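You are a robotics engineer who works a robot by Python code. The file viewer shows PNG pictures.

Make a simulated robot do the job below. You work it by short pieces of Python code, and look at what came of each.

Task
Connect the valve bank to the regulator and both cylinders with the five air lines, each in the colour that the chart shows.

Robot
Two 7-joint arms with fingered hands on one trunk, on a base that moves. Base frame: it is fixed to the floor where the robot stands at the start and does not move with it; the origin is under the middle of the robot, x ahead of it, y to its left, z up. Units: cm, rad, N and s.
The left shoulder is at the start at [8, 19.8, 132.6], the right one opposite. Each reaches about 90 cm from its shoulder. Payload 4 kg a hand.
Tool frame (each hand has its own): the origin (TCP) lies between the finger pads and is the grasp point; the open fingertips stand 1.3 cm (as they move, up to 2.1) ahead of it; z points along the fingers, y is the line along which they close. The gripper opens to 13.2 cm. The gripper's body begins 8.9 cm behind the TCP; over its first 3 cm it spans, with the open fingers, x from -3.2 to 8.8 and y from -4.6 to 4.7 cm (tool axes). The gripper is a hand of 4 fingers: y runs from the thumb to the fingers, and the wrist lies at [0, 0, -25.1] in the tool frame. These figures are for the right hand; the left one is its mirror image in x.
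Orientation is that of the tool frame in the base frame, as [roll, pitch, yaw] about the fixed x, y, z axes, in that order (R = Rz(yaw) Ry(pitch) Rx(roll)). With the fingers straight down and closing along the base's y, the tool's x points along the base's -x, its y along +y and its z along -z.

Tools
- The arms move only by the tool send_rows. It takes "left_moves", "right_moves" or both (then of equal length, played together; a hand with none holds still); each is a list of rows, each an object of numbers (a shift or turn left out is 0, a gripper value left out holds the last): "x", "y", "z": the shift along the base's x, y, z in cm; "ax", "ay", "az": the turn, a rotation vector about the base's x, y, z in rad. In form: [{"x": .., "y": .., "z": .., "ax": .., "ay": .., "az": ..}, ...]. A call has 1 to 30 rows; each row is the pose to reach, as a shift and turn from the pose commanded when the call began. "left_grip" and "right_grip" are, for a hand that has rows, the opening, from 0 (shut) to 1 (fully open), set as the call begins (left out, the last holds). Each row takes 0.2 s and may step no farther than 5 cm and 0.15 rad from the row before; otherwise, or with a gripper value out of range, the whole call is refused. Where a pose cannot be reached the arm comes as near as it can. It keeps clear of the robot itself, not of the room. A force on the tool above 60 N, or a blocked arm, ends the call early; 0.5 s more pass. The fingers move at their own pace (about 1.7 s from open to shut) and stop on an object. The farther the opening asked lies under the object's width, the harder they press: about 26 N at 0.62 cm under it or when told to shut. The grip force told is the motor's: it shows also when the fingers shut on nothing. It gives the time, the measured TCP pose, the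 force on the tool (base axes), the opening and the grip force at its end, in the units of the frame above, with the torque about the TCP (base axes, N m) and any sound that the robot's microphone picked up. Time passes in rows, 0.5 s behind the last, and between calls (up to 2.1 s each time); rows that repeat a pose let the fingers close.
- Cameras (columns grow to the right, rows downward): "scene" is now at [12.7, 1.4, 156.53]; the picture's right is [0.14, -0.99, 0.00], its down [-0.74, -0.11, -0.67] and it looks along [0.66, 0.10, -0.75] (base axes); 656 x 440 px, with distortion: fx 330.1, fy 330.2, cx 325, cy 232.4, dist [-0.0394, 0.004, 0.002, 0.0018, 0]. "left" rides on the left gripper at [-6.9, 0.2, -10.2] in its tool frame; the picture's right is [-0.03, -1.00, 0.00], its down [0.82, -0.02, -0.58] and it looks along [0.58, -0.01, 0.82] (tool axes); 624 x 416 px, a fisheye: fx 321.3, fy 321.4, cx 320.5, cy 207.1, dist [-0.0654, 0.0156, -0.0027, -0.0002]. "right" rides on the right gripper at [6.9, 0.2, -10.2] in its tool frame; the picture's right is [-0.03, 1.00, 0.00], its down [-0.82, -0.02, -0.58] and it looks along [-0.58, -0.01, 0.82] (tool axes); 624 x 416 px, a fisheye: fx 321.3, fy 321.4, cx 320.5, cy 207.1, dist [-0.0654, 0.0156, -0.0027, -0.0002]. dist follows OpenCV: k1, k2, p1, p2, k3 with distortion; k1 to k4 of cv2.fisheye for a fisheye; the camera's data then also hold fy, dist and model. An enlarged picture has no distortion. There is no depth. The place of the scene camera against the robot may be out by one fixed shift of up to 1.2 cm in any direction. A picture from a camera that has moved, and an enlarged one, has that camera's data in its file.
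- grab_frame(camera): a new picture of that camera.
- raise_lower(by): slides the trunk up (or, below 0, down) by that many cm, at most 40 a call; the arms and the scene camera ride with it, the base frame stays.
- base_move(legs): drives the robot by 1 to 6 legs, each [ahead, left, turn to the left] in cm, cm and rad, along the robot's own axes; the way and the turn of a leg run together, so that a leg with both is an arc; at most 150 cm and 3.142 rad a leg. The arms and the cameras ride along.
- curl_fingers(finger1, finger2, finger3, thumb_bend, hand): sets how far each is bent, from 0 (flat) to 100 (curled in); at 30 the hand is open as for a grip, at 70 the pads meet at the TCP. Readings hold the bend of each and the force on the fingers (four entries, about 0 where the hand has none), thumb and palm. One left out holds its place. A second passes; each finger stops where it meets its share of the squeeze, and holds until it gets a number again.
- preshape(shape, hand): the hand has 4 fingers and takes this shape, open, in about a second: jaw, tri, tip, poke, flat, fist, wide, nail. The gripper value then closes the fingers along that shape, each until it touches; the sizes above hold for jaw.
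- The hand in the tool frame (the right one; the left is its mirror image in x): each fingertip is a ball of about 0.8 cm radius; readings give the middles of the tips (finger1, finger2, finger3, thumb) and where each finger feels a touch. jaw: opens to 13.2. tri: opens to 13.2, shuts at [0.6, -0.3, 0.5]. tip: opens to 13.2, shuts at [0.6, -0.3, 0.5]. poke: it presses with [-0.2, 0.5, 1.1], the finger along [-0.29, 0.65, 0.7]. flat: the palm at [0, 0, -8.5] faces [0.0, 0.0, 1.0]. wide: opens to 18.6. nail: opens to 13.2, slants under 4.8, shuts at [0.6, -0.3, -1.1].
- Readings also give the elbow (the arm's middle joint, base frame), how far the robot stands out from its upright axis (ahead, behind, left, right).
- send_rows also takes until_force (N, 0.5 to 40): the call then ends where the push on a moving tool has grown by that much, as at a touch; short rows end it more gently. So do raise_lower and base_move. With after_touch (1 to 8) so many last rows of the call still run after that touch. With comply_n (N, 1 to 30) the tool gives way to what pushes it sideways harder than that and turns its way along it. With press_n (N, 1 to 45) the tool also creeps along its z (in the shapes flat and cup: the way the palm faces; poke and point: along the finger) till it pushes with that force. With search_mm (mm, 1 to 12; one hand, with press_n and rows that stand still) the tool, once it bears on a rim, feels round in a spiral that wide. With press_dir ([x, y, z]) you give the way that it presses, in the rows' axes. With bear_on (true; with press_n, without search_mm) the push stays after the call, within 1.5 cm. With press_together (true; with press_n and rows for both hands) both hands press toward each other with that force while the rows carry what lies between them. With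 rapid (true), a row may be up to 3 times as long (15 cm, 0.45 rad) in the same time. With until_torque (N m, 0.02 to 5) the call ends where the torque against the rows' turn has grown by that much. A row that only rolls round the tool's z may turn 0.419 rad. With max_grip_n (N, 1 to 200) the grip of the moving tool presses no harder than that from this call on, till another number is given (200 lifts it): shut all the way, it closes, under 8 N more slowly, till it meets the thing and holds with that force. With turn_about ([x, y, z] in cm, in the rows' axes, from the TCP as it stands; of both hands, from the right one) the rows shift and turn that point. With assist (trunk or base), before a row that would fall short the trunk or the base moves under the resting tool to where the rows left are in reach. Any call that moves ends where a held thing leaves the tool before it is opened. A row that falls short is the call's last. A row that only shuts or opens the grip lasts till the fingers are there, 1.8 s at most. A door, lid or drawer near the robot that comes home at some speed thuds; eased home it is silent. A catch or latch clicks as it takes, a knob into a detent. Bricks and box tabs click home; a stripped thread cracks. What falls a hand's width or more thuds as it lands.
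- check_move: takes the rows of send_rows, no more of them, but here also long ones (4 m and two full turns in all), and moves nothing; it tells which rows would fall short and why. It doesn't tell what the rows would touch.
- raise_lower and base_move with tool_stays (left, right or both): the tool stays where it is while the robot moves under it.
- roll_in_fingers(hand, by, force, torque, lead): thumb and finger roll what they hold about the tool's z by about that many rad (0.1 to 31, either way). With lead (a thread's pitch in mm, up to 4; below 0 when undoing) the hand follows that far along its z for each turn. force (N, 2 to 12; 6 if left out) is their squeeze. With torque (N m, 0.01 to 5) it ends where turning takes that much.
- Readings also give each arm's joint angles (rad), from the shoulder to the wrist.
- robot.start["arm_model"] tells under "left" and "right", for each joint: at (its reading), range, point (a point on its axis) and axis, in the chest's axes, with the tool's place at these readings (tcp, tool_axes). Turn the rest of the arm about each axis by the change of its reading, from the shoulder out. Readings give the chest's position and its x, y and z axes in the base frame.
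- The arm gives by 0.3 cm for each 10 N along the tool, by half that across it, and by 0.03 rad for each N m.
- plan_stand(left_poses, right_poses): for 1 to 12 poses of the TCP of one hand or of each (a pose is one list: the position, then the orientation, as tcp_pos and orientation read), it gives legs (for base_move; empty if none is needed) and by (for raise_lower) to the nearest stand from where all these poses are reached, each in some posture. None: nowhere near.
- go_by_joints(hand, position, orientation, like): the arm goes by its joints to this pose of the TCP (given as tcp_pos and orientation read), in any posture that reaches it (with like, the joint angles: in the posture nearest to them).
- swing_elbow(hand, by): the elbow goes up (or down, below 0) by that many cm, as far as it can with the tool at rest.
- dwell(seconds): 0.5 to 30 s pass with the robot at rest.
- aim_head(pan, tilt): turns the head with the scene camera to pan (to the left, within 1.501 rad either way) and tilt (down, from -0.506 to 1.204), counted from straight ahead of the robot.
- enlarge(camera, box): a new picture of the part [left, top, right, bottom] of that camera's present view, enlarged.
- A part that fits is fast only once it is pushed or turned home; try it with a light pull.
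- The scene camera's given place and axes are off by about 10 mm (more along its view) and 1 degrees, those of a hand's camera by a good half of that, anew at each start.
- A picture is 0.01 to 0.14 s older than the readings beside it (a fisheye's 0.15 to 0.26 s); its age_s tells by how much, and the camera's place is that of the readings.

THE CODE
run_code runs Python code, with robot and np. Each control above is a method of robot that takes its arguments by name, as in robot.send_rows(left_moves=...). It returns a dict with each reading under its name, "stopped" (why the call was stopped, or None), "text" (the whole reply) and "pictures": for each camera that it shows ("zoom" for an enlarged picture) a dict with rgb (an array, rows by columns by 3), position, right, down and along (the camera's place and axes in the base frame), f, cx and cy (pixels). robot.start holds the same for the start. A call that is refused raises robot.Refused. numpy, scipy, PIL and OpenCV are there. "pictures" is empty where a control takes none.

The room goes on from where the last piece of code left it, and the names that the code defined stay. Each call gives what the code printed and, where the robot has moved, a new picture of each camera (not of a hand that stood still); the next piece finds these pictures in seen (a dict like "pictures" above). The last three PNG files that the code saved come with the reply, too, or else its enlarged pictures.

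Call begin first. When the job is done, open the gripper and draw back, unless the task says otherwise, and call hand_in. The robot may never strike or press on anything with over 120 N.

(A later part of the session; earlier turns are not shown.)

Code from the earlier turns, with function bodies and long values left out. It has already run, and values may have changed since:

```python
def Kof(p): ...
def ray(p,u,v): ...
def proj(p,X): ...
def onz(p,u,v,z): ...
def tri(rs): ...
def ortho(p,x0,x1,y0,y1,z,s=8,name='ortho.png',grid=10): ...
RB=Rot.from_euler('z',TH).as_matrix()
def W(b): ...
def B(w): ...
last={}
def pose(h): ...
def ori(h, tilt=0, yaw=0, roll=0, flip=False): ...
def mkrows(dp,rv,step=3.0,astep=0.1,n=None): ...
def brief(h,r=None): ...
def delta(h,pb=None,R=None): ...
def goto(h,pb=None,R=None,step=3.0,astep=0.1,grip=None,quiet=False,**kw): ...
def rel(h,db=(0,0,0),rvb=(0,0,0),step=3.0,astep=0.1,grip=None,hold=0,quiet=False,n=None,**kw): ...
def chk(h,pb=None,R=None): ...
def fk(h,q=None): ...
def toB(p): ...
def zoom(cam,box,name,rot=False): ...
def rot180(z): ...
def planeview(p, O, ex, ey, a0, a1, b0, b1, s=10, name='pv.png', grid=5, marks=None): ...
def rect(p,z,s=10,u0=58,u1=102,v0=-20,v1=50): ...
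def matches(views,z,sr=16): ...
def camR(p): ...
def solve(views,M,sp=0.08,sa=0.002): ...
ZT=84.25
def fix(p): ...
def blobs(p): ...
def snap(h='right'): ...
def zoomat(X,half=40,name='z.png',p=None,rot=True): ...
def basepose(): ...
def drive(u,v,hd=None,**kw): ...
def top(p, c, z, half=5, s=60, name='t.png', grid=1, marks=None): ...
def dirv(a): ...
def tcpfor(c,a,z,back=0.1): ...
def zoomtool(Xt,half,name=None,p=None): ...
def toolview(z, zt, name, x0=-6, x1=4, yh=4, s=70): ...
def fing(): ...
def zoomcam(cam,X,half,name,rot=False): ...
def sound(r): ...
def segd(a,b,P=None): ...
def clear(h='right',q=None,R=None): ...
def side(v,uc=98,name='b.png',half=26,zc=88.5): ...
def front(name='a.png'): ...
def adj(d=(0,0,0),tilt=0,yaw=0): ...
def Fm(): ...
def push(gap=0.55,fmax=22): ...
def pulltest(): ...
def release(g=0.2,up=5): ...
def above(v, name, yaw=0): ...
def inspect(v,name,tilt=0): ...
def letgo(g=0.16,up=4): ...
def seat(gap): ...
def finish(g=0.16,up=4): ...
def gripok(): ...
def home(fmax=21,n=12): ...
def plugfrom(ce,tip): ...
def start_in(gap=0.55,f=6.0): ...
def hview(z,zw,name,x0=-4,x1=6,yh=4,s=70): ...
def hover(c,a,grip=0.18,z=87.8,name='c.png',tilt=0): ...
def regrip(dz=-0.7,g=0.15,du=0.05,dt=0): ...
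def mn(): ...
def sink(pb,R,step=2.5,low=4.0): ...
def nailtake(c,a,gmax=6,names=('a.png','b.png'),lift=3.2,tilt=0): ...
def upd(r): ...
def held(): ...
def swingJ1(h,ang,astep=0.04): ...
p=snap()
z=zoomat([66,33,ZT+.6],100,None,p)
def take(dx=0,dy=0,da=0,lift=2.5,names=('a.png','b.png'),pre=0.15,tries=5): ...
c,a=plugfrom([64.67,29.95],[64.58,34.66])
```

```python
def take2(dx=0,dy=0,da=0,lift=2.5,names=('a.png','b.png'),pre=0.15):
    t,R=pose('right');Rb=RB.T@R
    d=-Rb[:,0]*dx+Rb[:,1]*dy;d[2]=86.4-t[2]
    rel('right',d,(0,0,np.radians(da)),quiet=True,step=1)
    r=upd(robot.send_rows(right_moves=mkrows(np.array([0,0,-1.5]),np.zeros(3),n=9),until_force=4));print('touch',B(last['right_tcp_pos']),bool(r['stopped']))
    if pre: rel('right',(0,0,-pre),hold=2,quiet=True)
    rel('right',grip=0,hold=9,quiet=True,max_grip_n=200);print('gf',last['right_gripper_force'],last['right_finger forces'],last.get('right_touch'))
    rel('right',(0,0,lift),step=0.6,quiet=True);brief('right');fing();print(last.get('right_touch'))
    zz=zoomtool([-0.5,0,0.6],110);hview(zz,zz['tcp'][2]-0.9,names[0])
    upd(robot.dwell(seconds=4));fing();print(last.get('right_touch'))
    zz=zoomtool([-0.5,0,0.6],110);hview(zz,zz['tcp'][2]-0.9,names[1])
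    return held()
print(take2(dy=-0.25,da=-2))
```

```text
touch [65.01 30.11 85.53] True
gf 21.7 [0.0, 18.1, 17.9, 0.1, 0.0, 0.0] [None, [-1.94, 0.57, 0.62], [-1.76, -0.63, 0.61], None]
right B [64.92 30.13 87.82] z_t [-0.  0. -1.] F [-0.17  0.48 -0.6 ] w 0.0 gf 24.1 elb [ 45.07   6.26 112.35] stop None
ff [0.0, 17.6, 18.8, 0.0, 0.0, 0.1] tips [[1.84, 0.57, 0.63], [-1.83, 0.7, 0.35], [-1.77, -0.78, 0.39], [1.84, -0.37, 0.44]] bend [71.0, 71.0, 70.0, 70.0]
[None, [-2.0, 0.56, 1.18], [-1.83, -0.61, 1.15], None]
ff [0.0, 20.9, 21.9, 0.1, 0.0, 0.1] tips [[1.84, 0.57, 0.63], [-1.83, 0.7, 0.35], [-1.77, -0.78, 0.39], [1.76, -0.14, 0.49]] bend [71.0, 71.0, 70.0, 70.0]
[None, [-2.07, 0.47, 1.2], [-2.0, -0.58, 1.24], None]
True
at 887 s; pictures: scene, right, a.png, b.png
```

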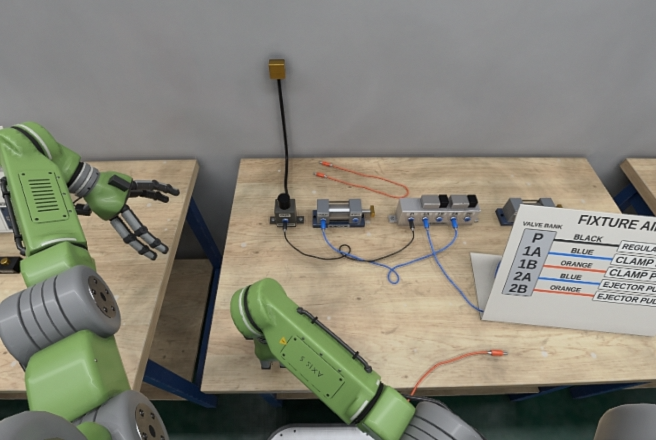

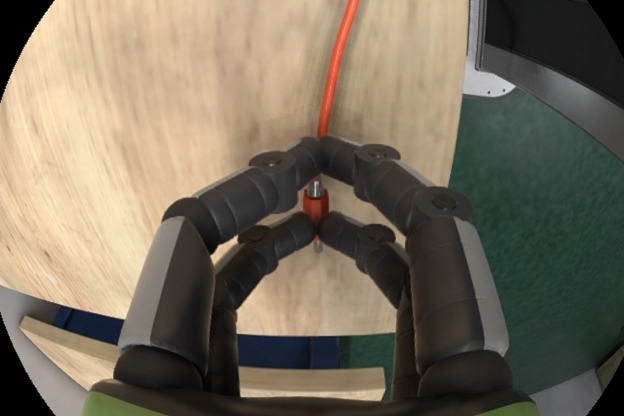

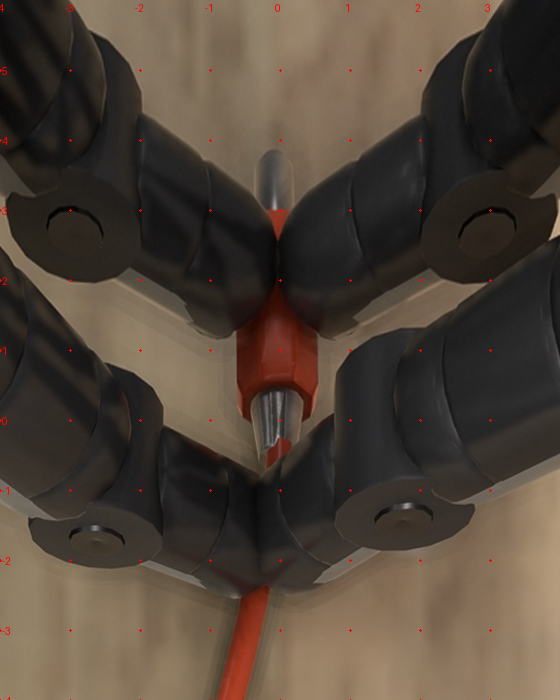

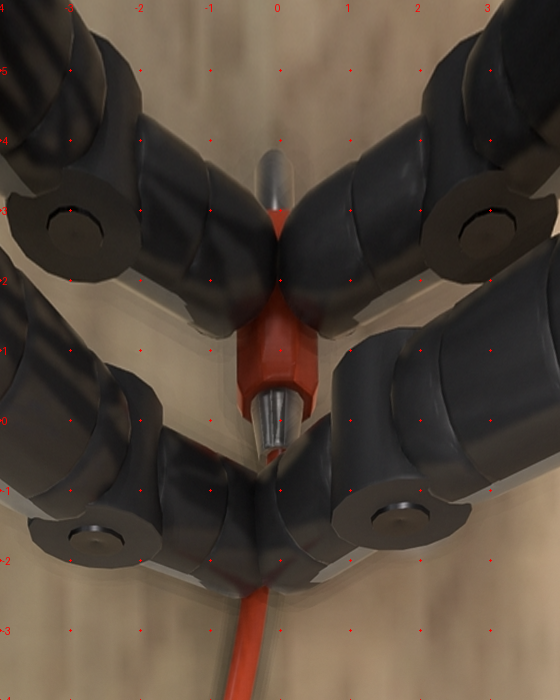

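```python
goto('right',[72,24,92],ori('right',0,50),step=1.5,astep=0.08,quiet=True);print(held())
goto('right',[80,0,93],ori('right',0,-5),step=1.5,astep=0.08,quiet=True);print(held())
goto('right',[92.5,-12.4,92.5],ori('right',0,0),step=1.5);print(held(),clear())
goto('left',[88,38,106],ori('left',30,-86))
goto('right',[93.5,-12.4,90.2],ori('right',0,0),step=0.8);print(clear())
upd(robot.dwell(seconds=0.5))
zf=front();print(zf['tcp']);zl=side(-12.4,half=28)
```

```text
True
True
right B [ 92.86 -12.55  92.45] z_t [ 0.  0. -1.] F [ 0.07  0.92 -0.7 ] w 0.0 gf 25.7 elb [ 62.39  -5.32 118.39] stop None
   ["right joints allow a turn about the tool's z of: [2.443, -3.665]"]
True {'l2': np.float64(22.3), 'elb': np.float64(13.4), 'fore': np.float64(6.4), 'wrist': np.float64(3.7), 'hand': np.float64(3.7), 'cam': np.float64(5.1)}
left B [ 87.97  38.05 106.34] z_t [ 0.03 -0.5  -0.87] F [0.19 1.44 0.1 ] w 13.23 gf 0.0 elb [ 57.64  44.09 120.5 ] stop None
   ["left joints allow a turn about the tool's z of: [2.094, -4.014]"]
right B [ 93.44 -12.41  90.24] z_t [-0.01 -0.01 -1.  ] F [-0.04  0.3  -0.6 ] w 0.0 gf 25.9 elb [ 63.14  -4.88 118.08] stop None
   ["right joints allow a turn about the tool's z of: [2.269, -3.84]"]
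{'l2': np.float64(21.5), 'elb': np.float64(12.6), 'fore': np.float64(5.7), 'wrist': np.float64(4.4), 'hand': np.float64(4.6), 'cam': np.float64(5.8)}
[ 93.36 -12.51  90.22]
at 900 s; pictures: scene, right, left, a.png, b.png
```

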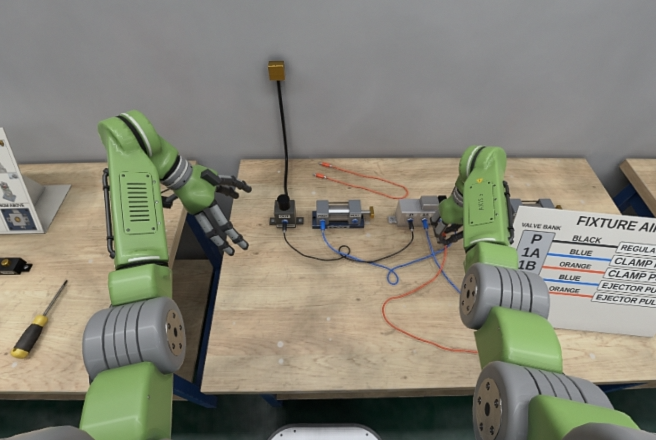

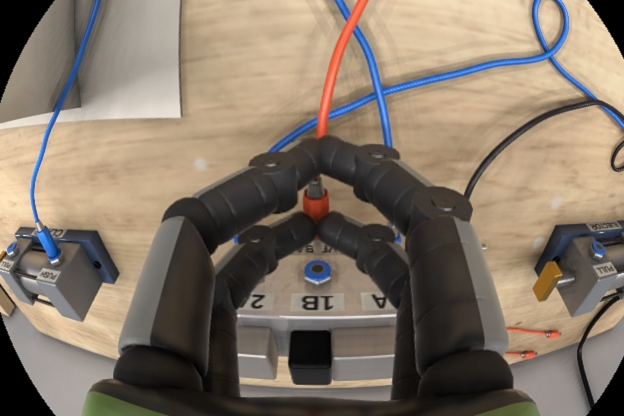

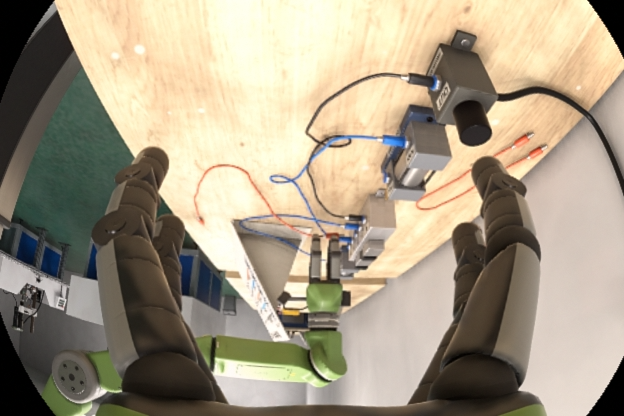

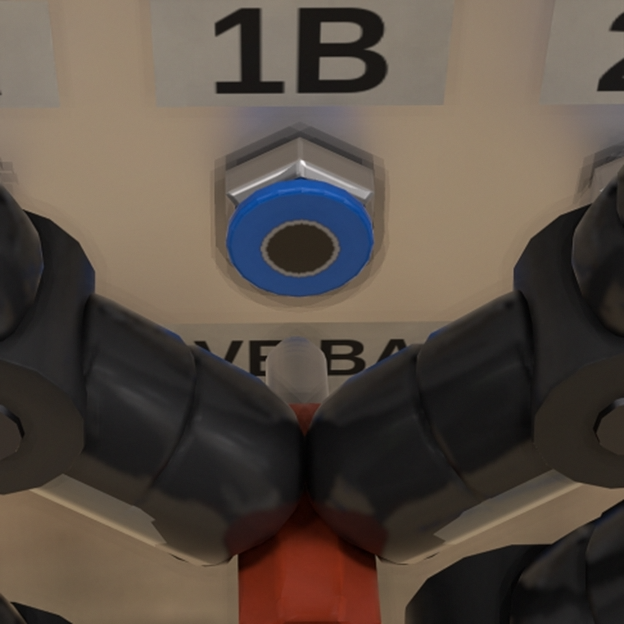

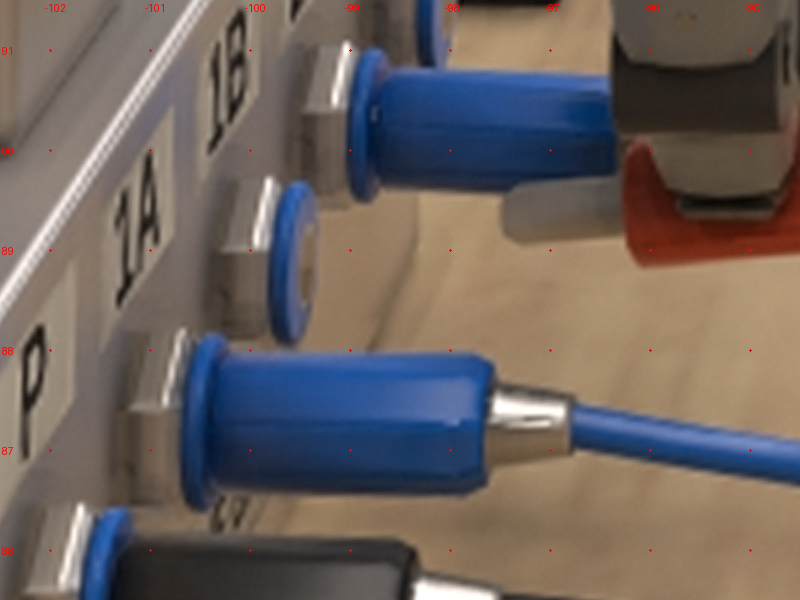

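```python
adj((1.35,-0.02,-0.5),tilt=5);print(clear())
zf=front();print(zf['tcp']);zl=side(-12.4,half=28)
```

```text
right B [ 94.75 -12.53  89.35] z_t [ 0.08 -0.01 -1.  ] F [ 0.56  0.99 -0.2 ] w 0.0 gf 26.3 elb [ 62.57  -4.96 117.03] stop None
{'l2': np.float64(21.7), 'elb': np.float64(12.8), 'fore': np.float64(5.1), 'wrist': np.float64(4.1), 'hand': np.float64(4.6), 'cam': np.float64(6.2)}
[ 94.61 -12.25  89.34]
at 901 s; pictures: scene, right, a.png, b.png
```

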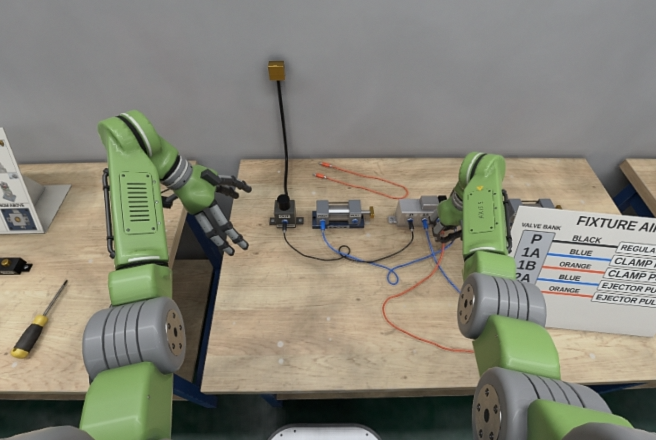

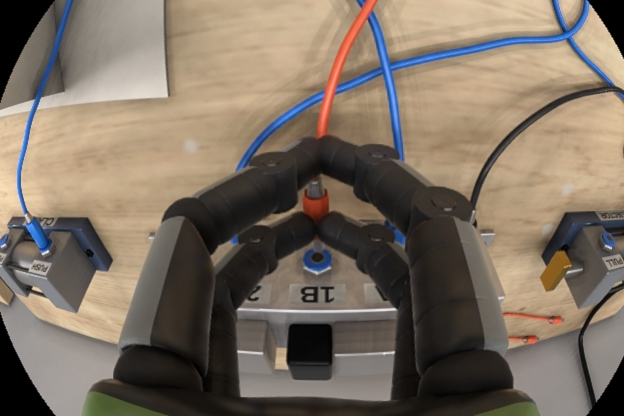

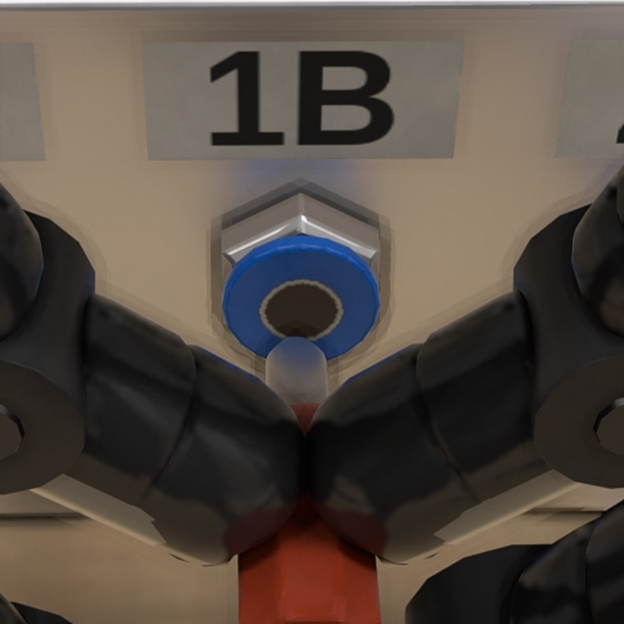

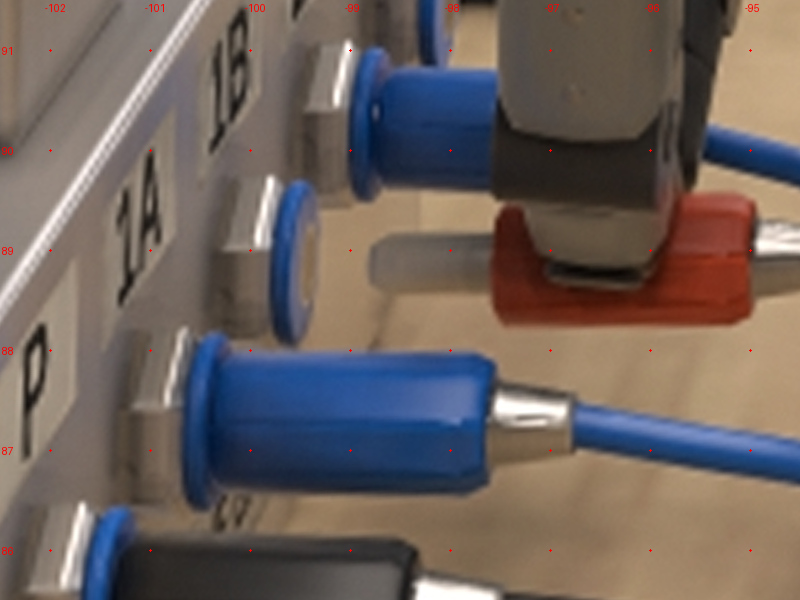

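```python
adj((0.05,-0.04,0.0))
ok=start_in(0.57,f=5.5);print(ok)
zl=side(-12.4,half=28,name='c.png')
if ok:
    regrip(-0.66,g=0.14,du=-0.2,dt=-5)
    if gripok():
        ok=home();print(ok)
        if ok: finish(g=0.14)
zf=zoomat([98.6,-12.4,88.2],80,'a.png');zl=side(-12.4,half=28)
```

```text
right B [ 94.7  -12.49  89.24] z_t [ 0.08 -0.   -1.  ] F [-0.21  0.07  0.  ] w 0.0 gf 26.2 elb [ 62.57  -4.96 117.03] stop None
[ 95.42 -12.45  89.31] went 0.72 [ 0.33  0.69 -0.14] [20.8, 22.1]
[ 95.65 -12.55  89.32] went 0.95 [-1.17  0.53  0.73] [21.1, 21.7]
[ 95.73 -12.5   89.25] went 1.03 [-3.48  0.37  0.49] [21.0, 21.9]
[ 96.   -12.46  89.37] went 1.30 [-4.25  0.47  0.81] [21.2, 21.9]
[ 96.04 -12.55  89.28] went 1.34 [-7.07  0.95  1.2 ] [21.3, 22.0]
True
right B [ 96.01 -12.44  88.64] z_t [-0.01 -0.   -1.  ] F [ 1.67 -1.07 -0.5 ] w 0.02 gf 26.6 elb [ 66.38  -5.76 120.45] stop None
   ["right joints allow a turn about the tool's z of: [2.269, -3.84]"]
ff [0.1, 24.2, 23.5, 0.1, 0.0, 0.0] tips [[1.78, 0.5, 0.43], [-1.77, 1.06, 0.45], [-1.88, -1.01, 0.51], [1.76, -0.35, 0.62]] bend [71.0, 68.0, 69.0, 70.0]
[None, [-1.74, 0.7, 0.48], [-1.87, -0.47, 0.54], None]
[ 96.08 -12.52  88.62] went 0.06 [-3.44 -0.49  0.19] [] [24.3, 23.5]
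[ 96.06 -12.66  88.47] went 0.04 [-8.72 -1.28  0.06] [] [24.1, 24.8]
[ 96.19 -12.47  88.48] went 0.18 [-11.91  -0.37   0.26] [] [24.0, 24.9]
[ 96.66 -12.38  88.49] went 0.65 [-10.18  -0.84   0.05] [] [24.1, 24.6]
[ 96.71 -12.39  88.46] went 0.70 [-13.43  -1.11   0.38] [] [24.1, 25.0]
[ 96.62 -12.46  88.47] went 0.61 [-18.48  -1.93   1.84] [] [23.9, 26.3]
[ 96.67 -12.46  88.44] went 0.65 [-23.42  -1.48   3.82] [] [24.5, 26.0]
True
eased [-3.15 -1.36 -0.19]
pull [ 96.61 -12.53  88.67] [ 5.49 -0.33  0.17]
home [ 96.63 -12.62  88.55] [-19.36  -0.15   2.77]
eased [-2.66  1.   -0.49]
ff [0.0, 0.0, 0.0, 0.0, 0.0, 0.0] tips [[1.77, 1.89, 0.54], [-1.8, 1.8, 0.55], [-1.83, -1.7, 0.52], [1.79, -1.76, 0.47]] bend [64.0, 64.0, 64.0, 64.0]
right B [ 96.76 -12.59  92.74] z_t [-0. -0. -1.] F [ 0.37 -0.45 -0.1 ] w 1.95 gf 0.0 elb [ 66.46  -5.63 122.  ] stop None
   ["right joints allow a turn about the tool's z of: [2.269, -3.84]"]
at 935 s; pictures: scene, right, c.png, a.png, b.png
```

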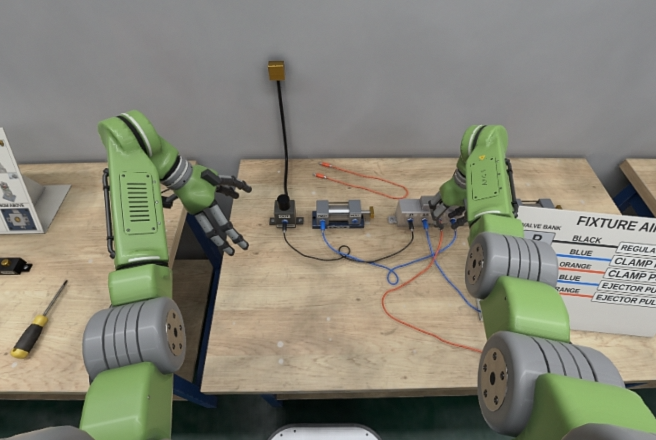

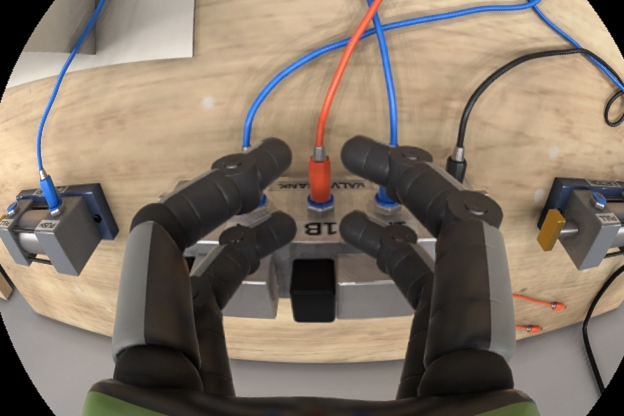

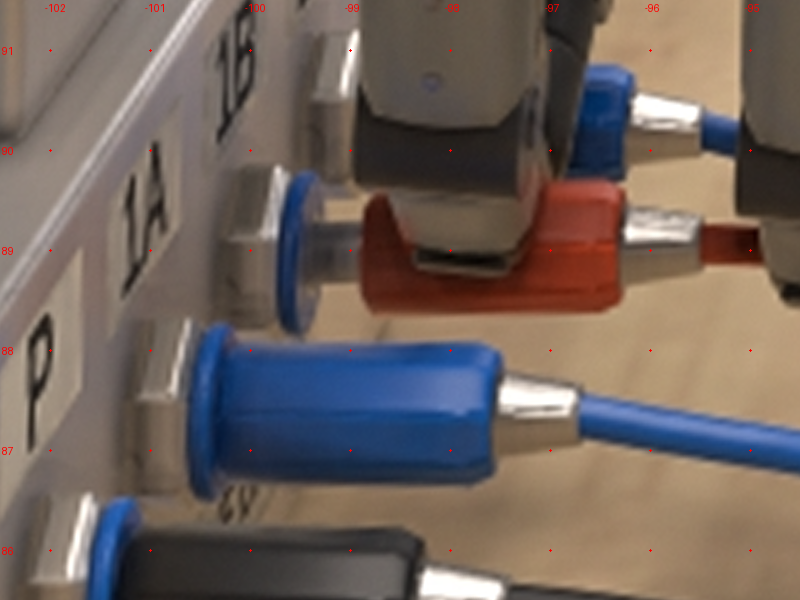

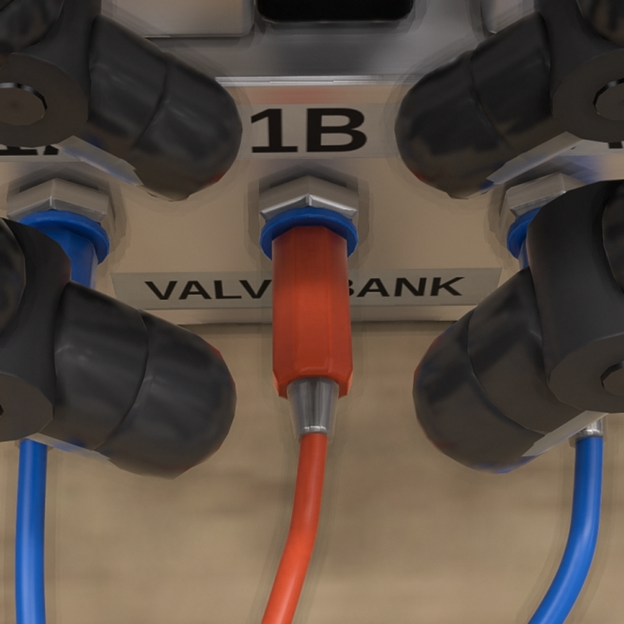

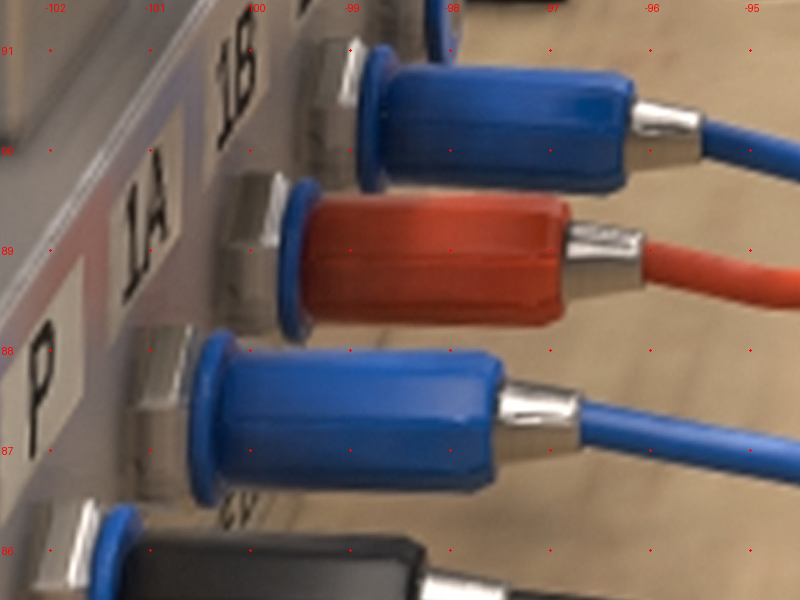

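```python
goto('right',[92,-6,97],ori('right',0,0),step=2,grip=0.25,quiet=True)
r=upd(robot.raise_lower(by=last['trunk travel left (down, up)'][1]-0.2))
goto('right',[70,-4,98],ori('right',0,-60),step=2.5,astep=0.12,quiet=True);print(mn())
goto('right',[64.5,-14,93],ori('right',-4,-90),step=2,astep=0.12);print(clear())
upd(robot.dwell(seconds=0.5))
p=snap();z=zoomat([65,-18.5,ZT+.6],100,None,p);top(z,[65,-18],ZT+.6,half=5,s=60,name='b.png')
```

```text
13.2
right B [ 64.62 -13.87  92.99] z_t [ 0.    0.07 -1.  ] F [-0.2   0.68  0.6 ] w 3.35 gf 0.0 elb [ 39.35   1.06 113.2 ] stop None
   ["right joints allow a turn about the tool's z of: [1.396, -1.92]"]
{'l2': np.float64(40.7), 'elb': np.float64(31.7), 'fore': np.float64(19.2), 'wrist': np.float64(15.1), 'hand': np.float64(8.4), 'cam': np.float64(18.5)}
at 943 s; pictures: scene, right, left, b.png
```

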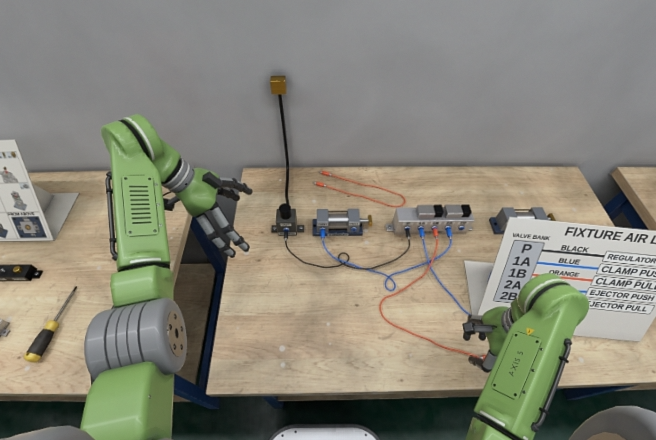

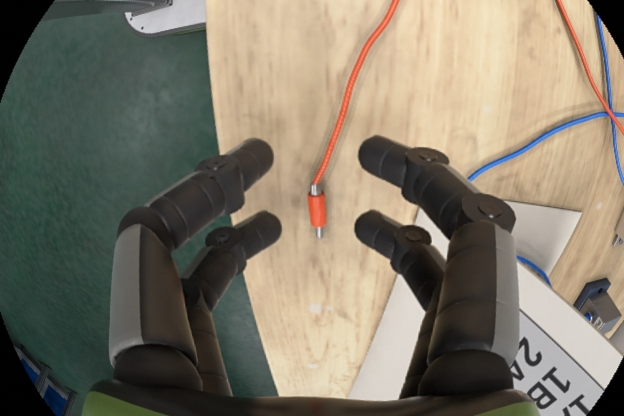

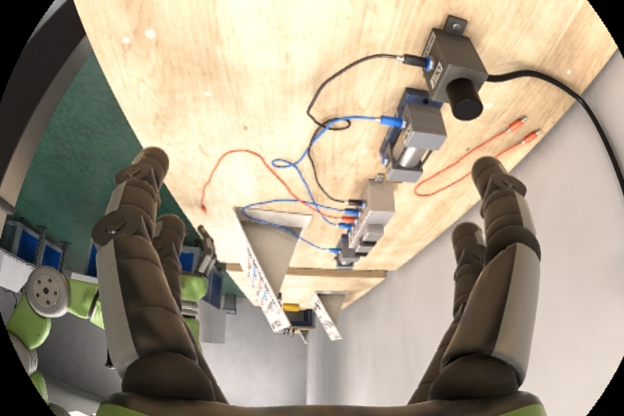

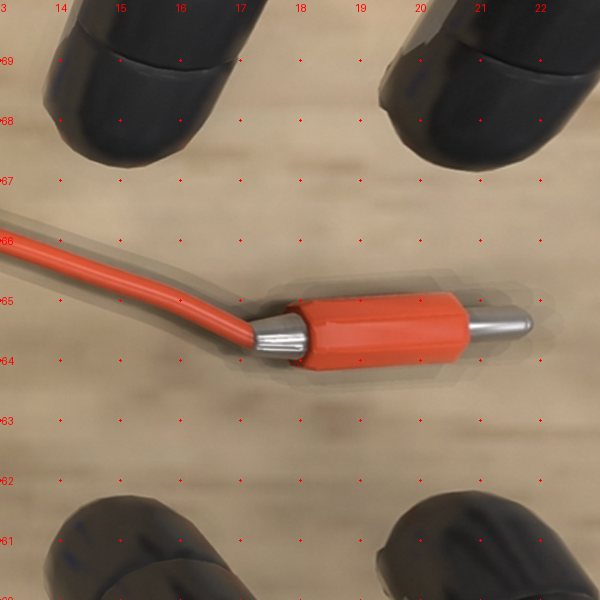

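```python
c,a=plugfrom([64.35,-17.25],[64.63,-21.87]);print(c,a)
hover(c,a,tilt=-8);print(clear())
print(take(tries=4))
```

```text
[ 64.47 -19.27] -86.53177074108284
right B [ 64.45 -17.45  87.95] z_t [-0.01  0.13 -0.99] F [0. 0. 0.] w 2.41 gf 0.1 elb [ 41.46  -0.8  112.75] stop None
{'l2': np.float64(37.8), 'elb': np.float64(28.6), 'fore': np.float64(16.0), 'wrist': np.float64(11.9), 'hand': np.float64(5.2), 'cam': np.float64(14.6)}
touch [ 64.49 -17.49  85.84] True
gf 14.2 [0.0, 10.5, 10.6, 0.0, 0.0, 0.0] [None, [-1.91, 0.56, 0.59], [-1.8, -0.61, 0.55], None]
touch [ 64.5  -17.51  85.82] True
gf 26.0 [0.0, 21.4, 21.5, 0.0, 0.0, 0.0] [None, [-1.93, 0.54, 0.95], [-1.78, -0.63, 0.99], None]
right B [ 64.53 -17.46  88.23] z_t [-0.01  0.14 -0.99] F [0.28 0.14 0.2 ] w 0.0 gf 26.5 elb [ 41.69  -0.69 112.34] stop None
ff [0.0, 19.5, 19.5, 0.0, 0.0, 0.1] tips [[1.73, 0.55, 0.61], [-1.81, 0.74, 0.43], [-1.72, -0.79, 0.43], [1.74, -0.24, 0.58]] bend [70.0, 71.0, 70.0, 70.0]
[None, [-1.83, 0.47, 1.22], [-1.79, -0.59, 1.23], None]
True
at 962 s; pictures: scene, right, c.png, a.png, b.png
```

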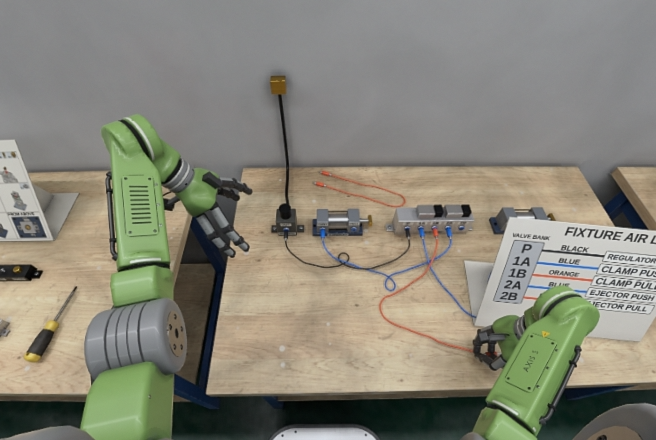

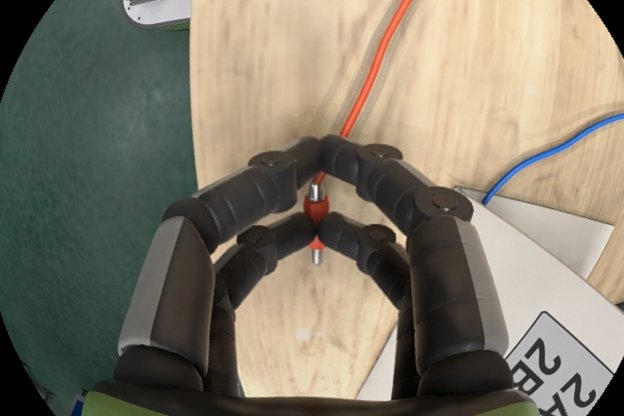

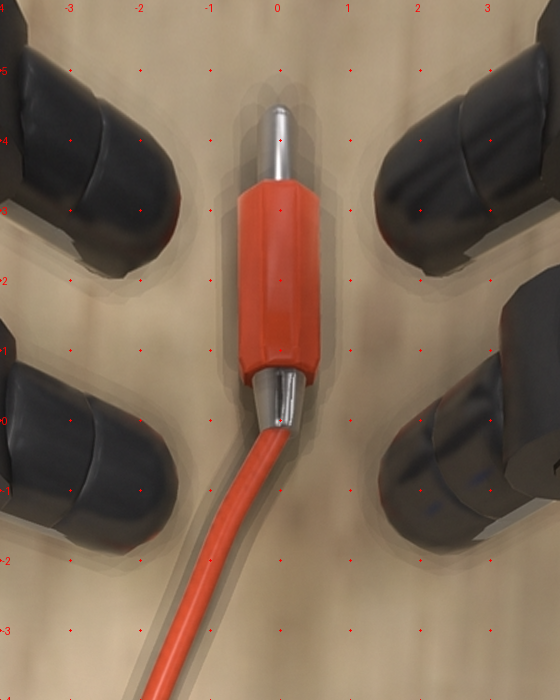

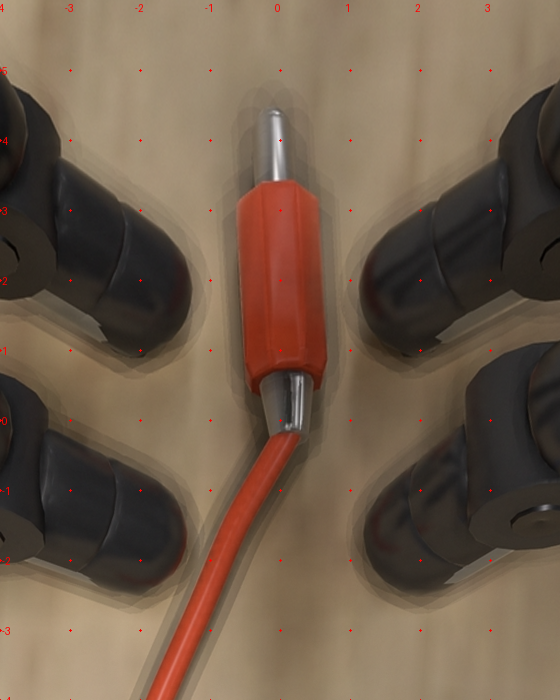

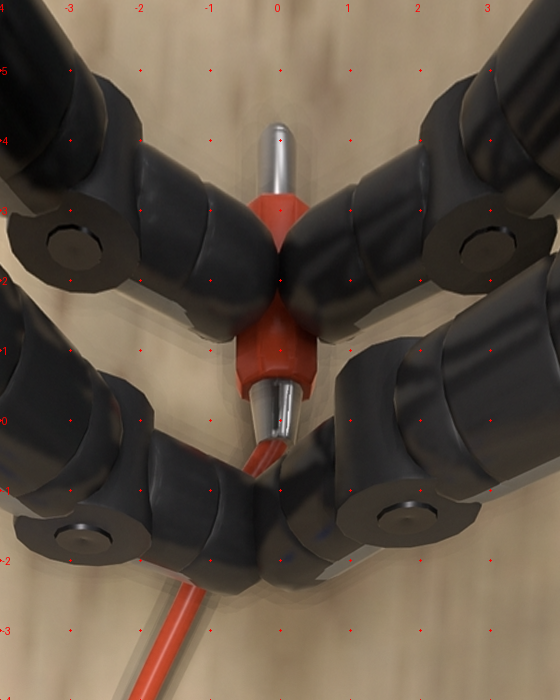

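```python
goto('right',[65,-10,94],ori('right',-8,-75),step=1.5,astep=0.08,quiet=True);print(mn(),held())
goto('right',[74,-4,97],ori('right',-8,-30),step=1.5,astep=0.08,quiet=True);print(mn(),held())
goto('right',[86,-5,100],ori('right',-8,0),step=1.5,astep=0.08,quiet=True);print(mn(),held())
goto('left',[88,49,112],ori('left',35,-88),quiet=True)
drive(34,-10,tool_stays='right');brief('left');brief('right');print(clear(),held())
```

```text
10.4 True
10.7 True
9.3 True
base (array([34.1 , -9.95]), -0.016000000000000014) None
left B [ 89.85  18.63 112.06] z_t [ 0.02 -0.57 -0.82] F [0.48 0.88 0.1 ] w 13.23 gf 0.1 elb [ 61.9   19.54 128.9 ] stop None
right B [85.93 -5.13 99.99] z_t [-0.14  0.   -0.99] F [ 0.58  0.19 -0.5 ] w 0.0 gf 25.7 elb [ 62.03 -19.33 122.31] stop None
{'l2': np.float64(20.6), 'elb': np.float64(13.4), 'fore': np.float64(12.9), 'wrist': np.float64(11.4), 'hand': np.float64(9.4), 'cam': np.float64(14.5)} True
at 977 s; pictures: scene, right, left
```

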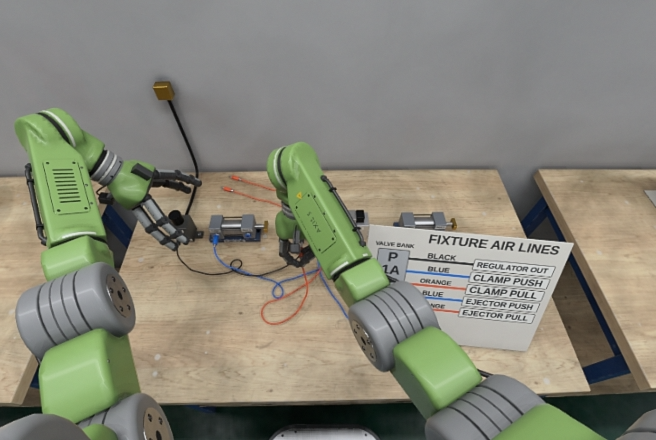

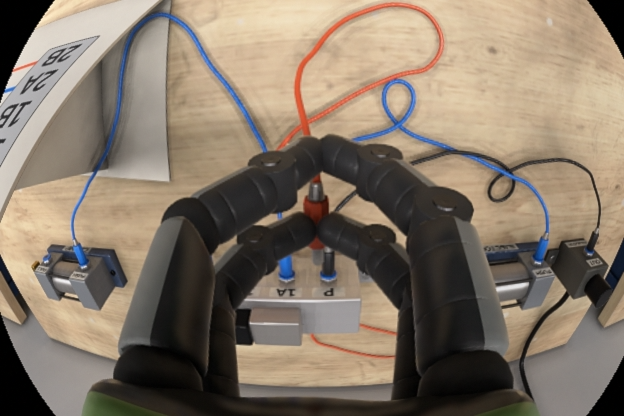

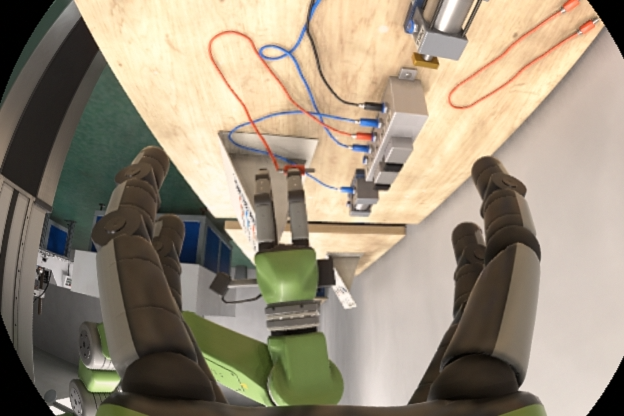

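```python
goto('right',[95,-7,104],ori('right',-8,0),step=1.5,quiet=True);print(mn(),held())
goto('right',[97,-18,104],ori('right',-8,0),step=1.5,quiet=True);print(mn(),held())
goto('right',[97,-30,103],ori('right',-8,0),step=1.5);print(clear(),held())
zl=zoomcam('left',[86,-18,90],130,'a.png',True)
```

```text
9.9 True
4.9 True
right B [ 96.82 -29.94 102.86] z_t [-0.14  0.   -0.99] F [-0.48 -0.17 -1.2 ] w 0.0 gf 26.1 elb [ 69.3  -29.86 127.33] stop None
   ["right joints allow a turn about the tool's z of: [2.443, -3.84]"]
{'l2': np.float64(16.6), 'elb': np.float64(9.5), 'fore': np.float64(10.7), 'wrist': np.float64(11.2), 'hand': np.float64(5.9), 'cam': np.float64(4.2)} True
at 985 s; pictures: scene, right, a.png
```

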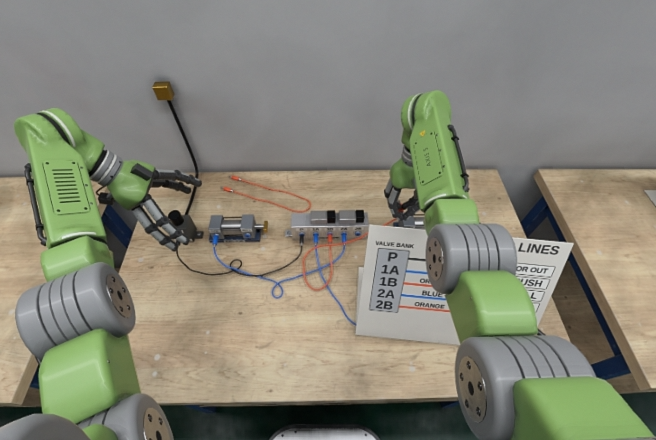

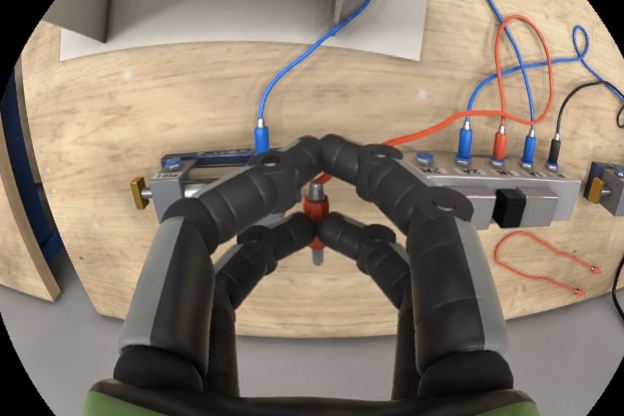

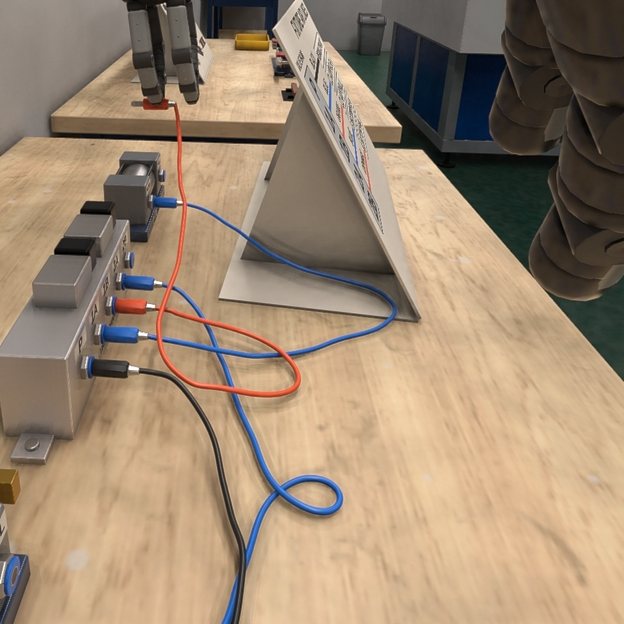

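```python
goto('right',[96.5,-30,100],ori('right',-8,0),step=1.5,quiet=True);print(mn())
drive(34,-24);brief('left');brief('right');print(clear(),held())
goto('left',[90,4,103],ori('left',35,-88),quiet=True)
goto('right',[95.5,-43.9,95],ori('right',-8,0),step=1.5);print(clear())
upd(robot.swing_elbow(hand='right',by=10));print(clear())
goto('right',[94.2,-43.9,92.5],ori('right',-8,0),step=1.0,quiet=True);print(clear())
upd(robot.swing_elbow(hand='right',by=4));print(clear())
goto('right',[93.9,-43.9,89.9],ori('right',-8,0),step=1.0);print(clear(),last['right_joint angles'],held())
upd(robot.dwell(seconds=0.5))
zl=zoomcam('left',[88,-35,100],130,'c.png',True)
zf=front();print(zf['tcp']);zl=side(-43.9,half=30)
```

```text
2.4
base (array([ 34.14, -24.1 ]), -0.01200000000000001) None
left B [ 89.96   4.14 112.21] z_t [ 0.02 -0.57 -0.82] F [ 0.35 -0.35 -0.3 ] w 13.23 gf 0.2 elb [ 61.9    5.2  128.68] stop None
right B [ 96.51 -44.38  99.99] z_t [-0.14  0.   -0.99] F [0.01 0.61 0.6 ] w 0.0 gf 26.4 elb [ 69.15 -44.02 125.66] stop None
{'l2': np.float64(14.7), 'elb': np.float64(7.3), 'fore': np.float64(8.6), 'wrist': np.float64(10.9), 'hand': np.float64(7.8), 'cam': np.float64(4.1)} True
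right B [ 95.59 -43.93  95.14] z_t [-0.14 -0.   -0.99] F [-0.1   0.69  0.5 ] w 0.0 gf 25.8 elb [ 68.23 -44.01 123.54] stop None
   ["right joints allow a turn about the tool's z of: [2.094, -4.014]"]
{'l2': np.float64(13.8), 'elb': np.float64(5.2), 'fore': np.float64(5.2), 'wrist': np.float64(8.2), 'hand': np.float64(7.4), 'cam': np.float64(3.7)}
{'l2': np.float64(17.1), 'elb': np.float64(8.4), 'fore': np.float64(7.7), 'wrist': np.float64(8.2), 'hand': np.float64(7.4), 'cam': np.float64(3.6)}
{'l2': np.float64(16.1), 'elb': np.float64(6.9), 'fore': np.float64(5.1), 'wrist': np.float64(6.6), 'hand': np.float64(6.5), 'cam': np.float64(3.8)}
{'l2': np.float64(16.3), 'elb': np.float64(7.0), 'fore': np.float64(5.0), 'wrist': np.float64(6.6), 'hand': np.float64(6.4), 'cam': np.float64(3.9)}
right B [ 93.76 -43.92  90.12] z_t [-0.13  0.01 -0.99] F [-0.49 -0.07 -0.4 ] w 0.0 gf 26.5 elb [ 67.72 -43.94 125.2 ] stop None
   ["right joints allow a turn about the tool's z of: [2.094, -4.014]"]
{'l2': np.float64(15.0), 'elb': np.float64(5.5), 'fore': np.float64(2.8), 'wrist': np.float64(6.4), 'hand': np.float64(6.4), 'cam': np.float64(4.7)} [-0.01, 0.592, 0.581, 0.183, 2.588, 1.798, 1.005] True
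[ 93.73 -43.96  90.2 ]
at 996 s; pictures: scene, right, left, c.png, a.png, b.png
```

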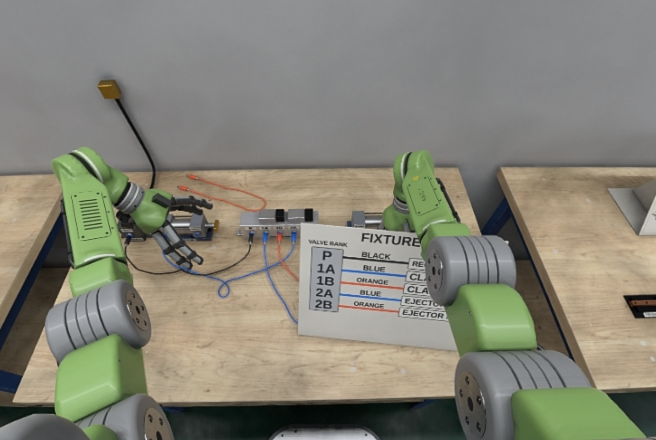

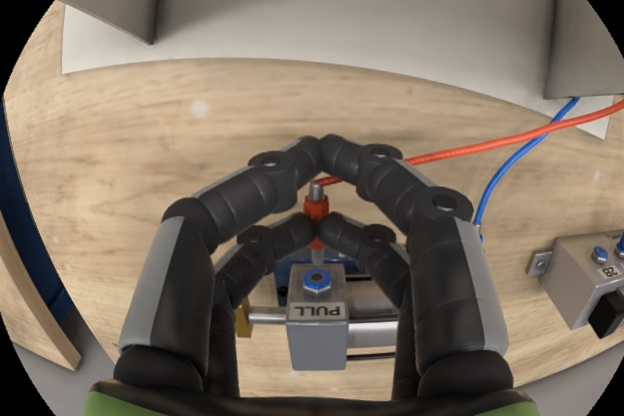

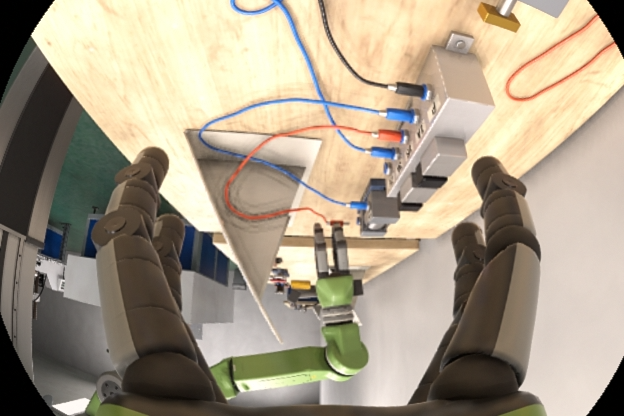

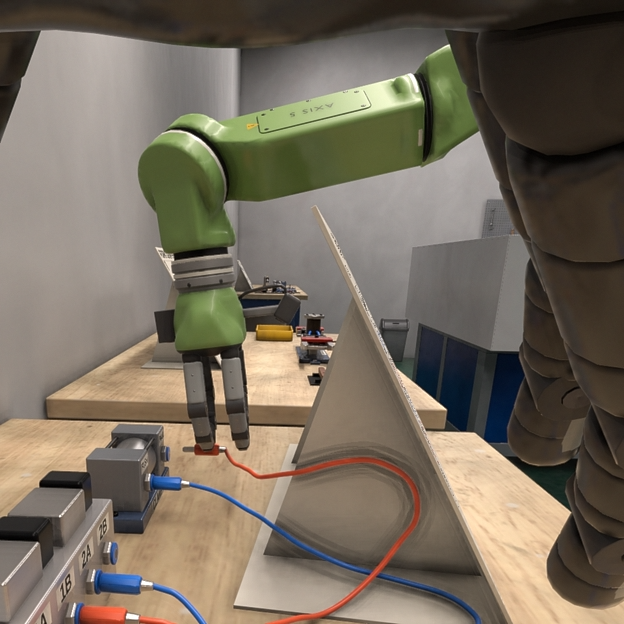

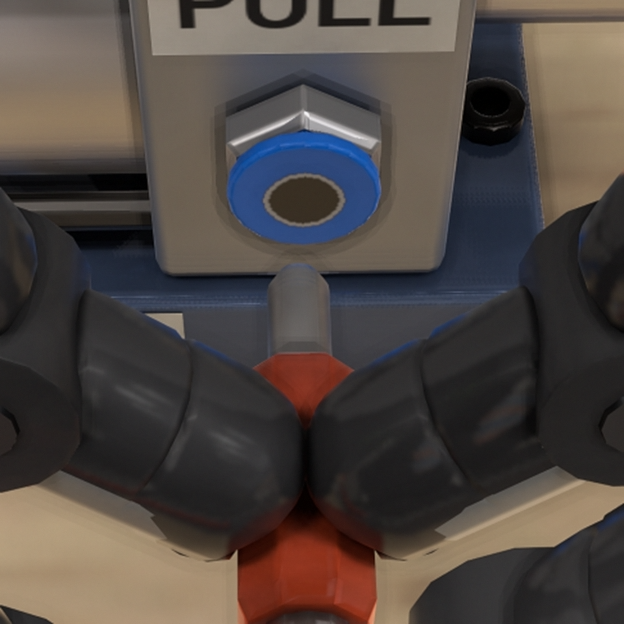

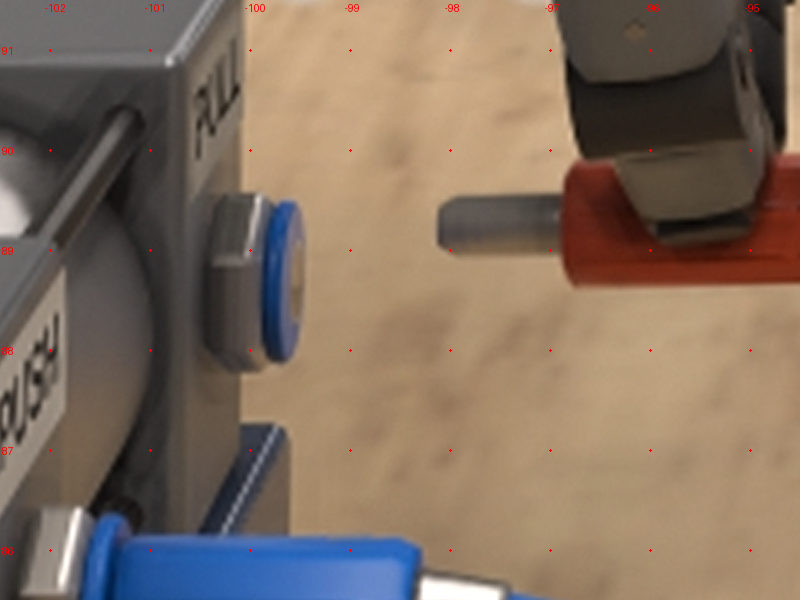

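```python
adj((0.85,-0.05,-0.55));print(clear())
zf=front();zl=side(-43.95,half=30)
```

```text
right B [ 94.72 -43.99  89.77] z_t [-0.13  0.01 -0.99] F [ 0.33 -0.15 -0.7 ] w 0.0 gf 25.8 elb [ 68.89 -43.92 125.05] stop None
{'l2': np.float64(14.1), 'elb': np.float64(4.5), 'fore': np.float64(2.4), 'wrist': np.float64(7.3), 'hand': np.float64(7.3), 'cam': np.float64(5.7)}
at 997 s; pictures: scene, right, a.png, b.png
```

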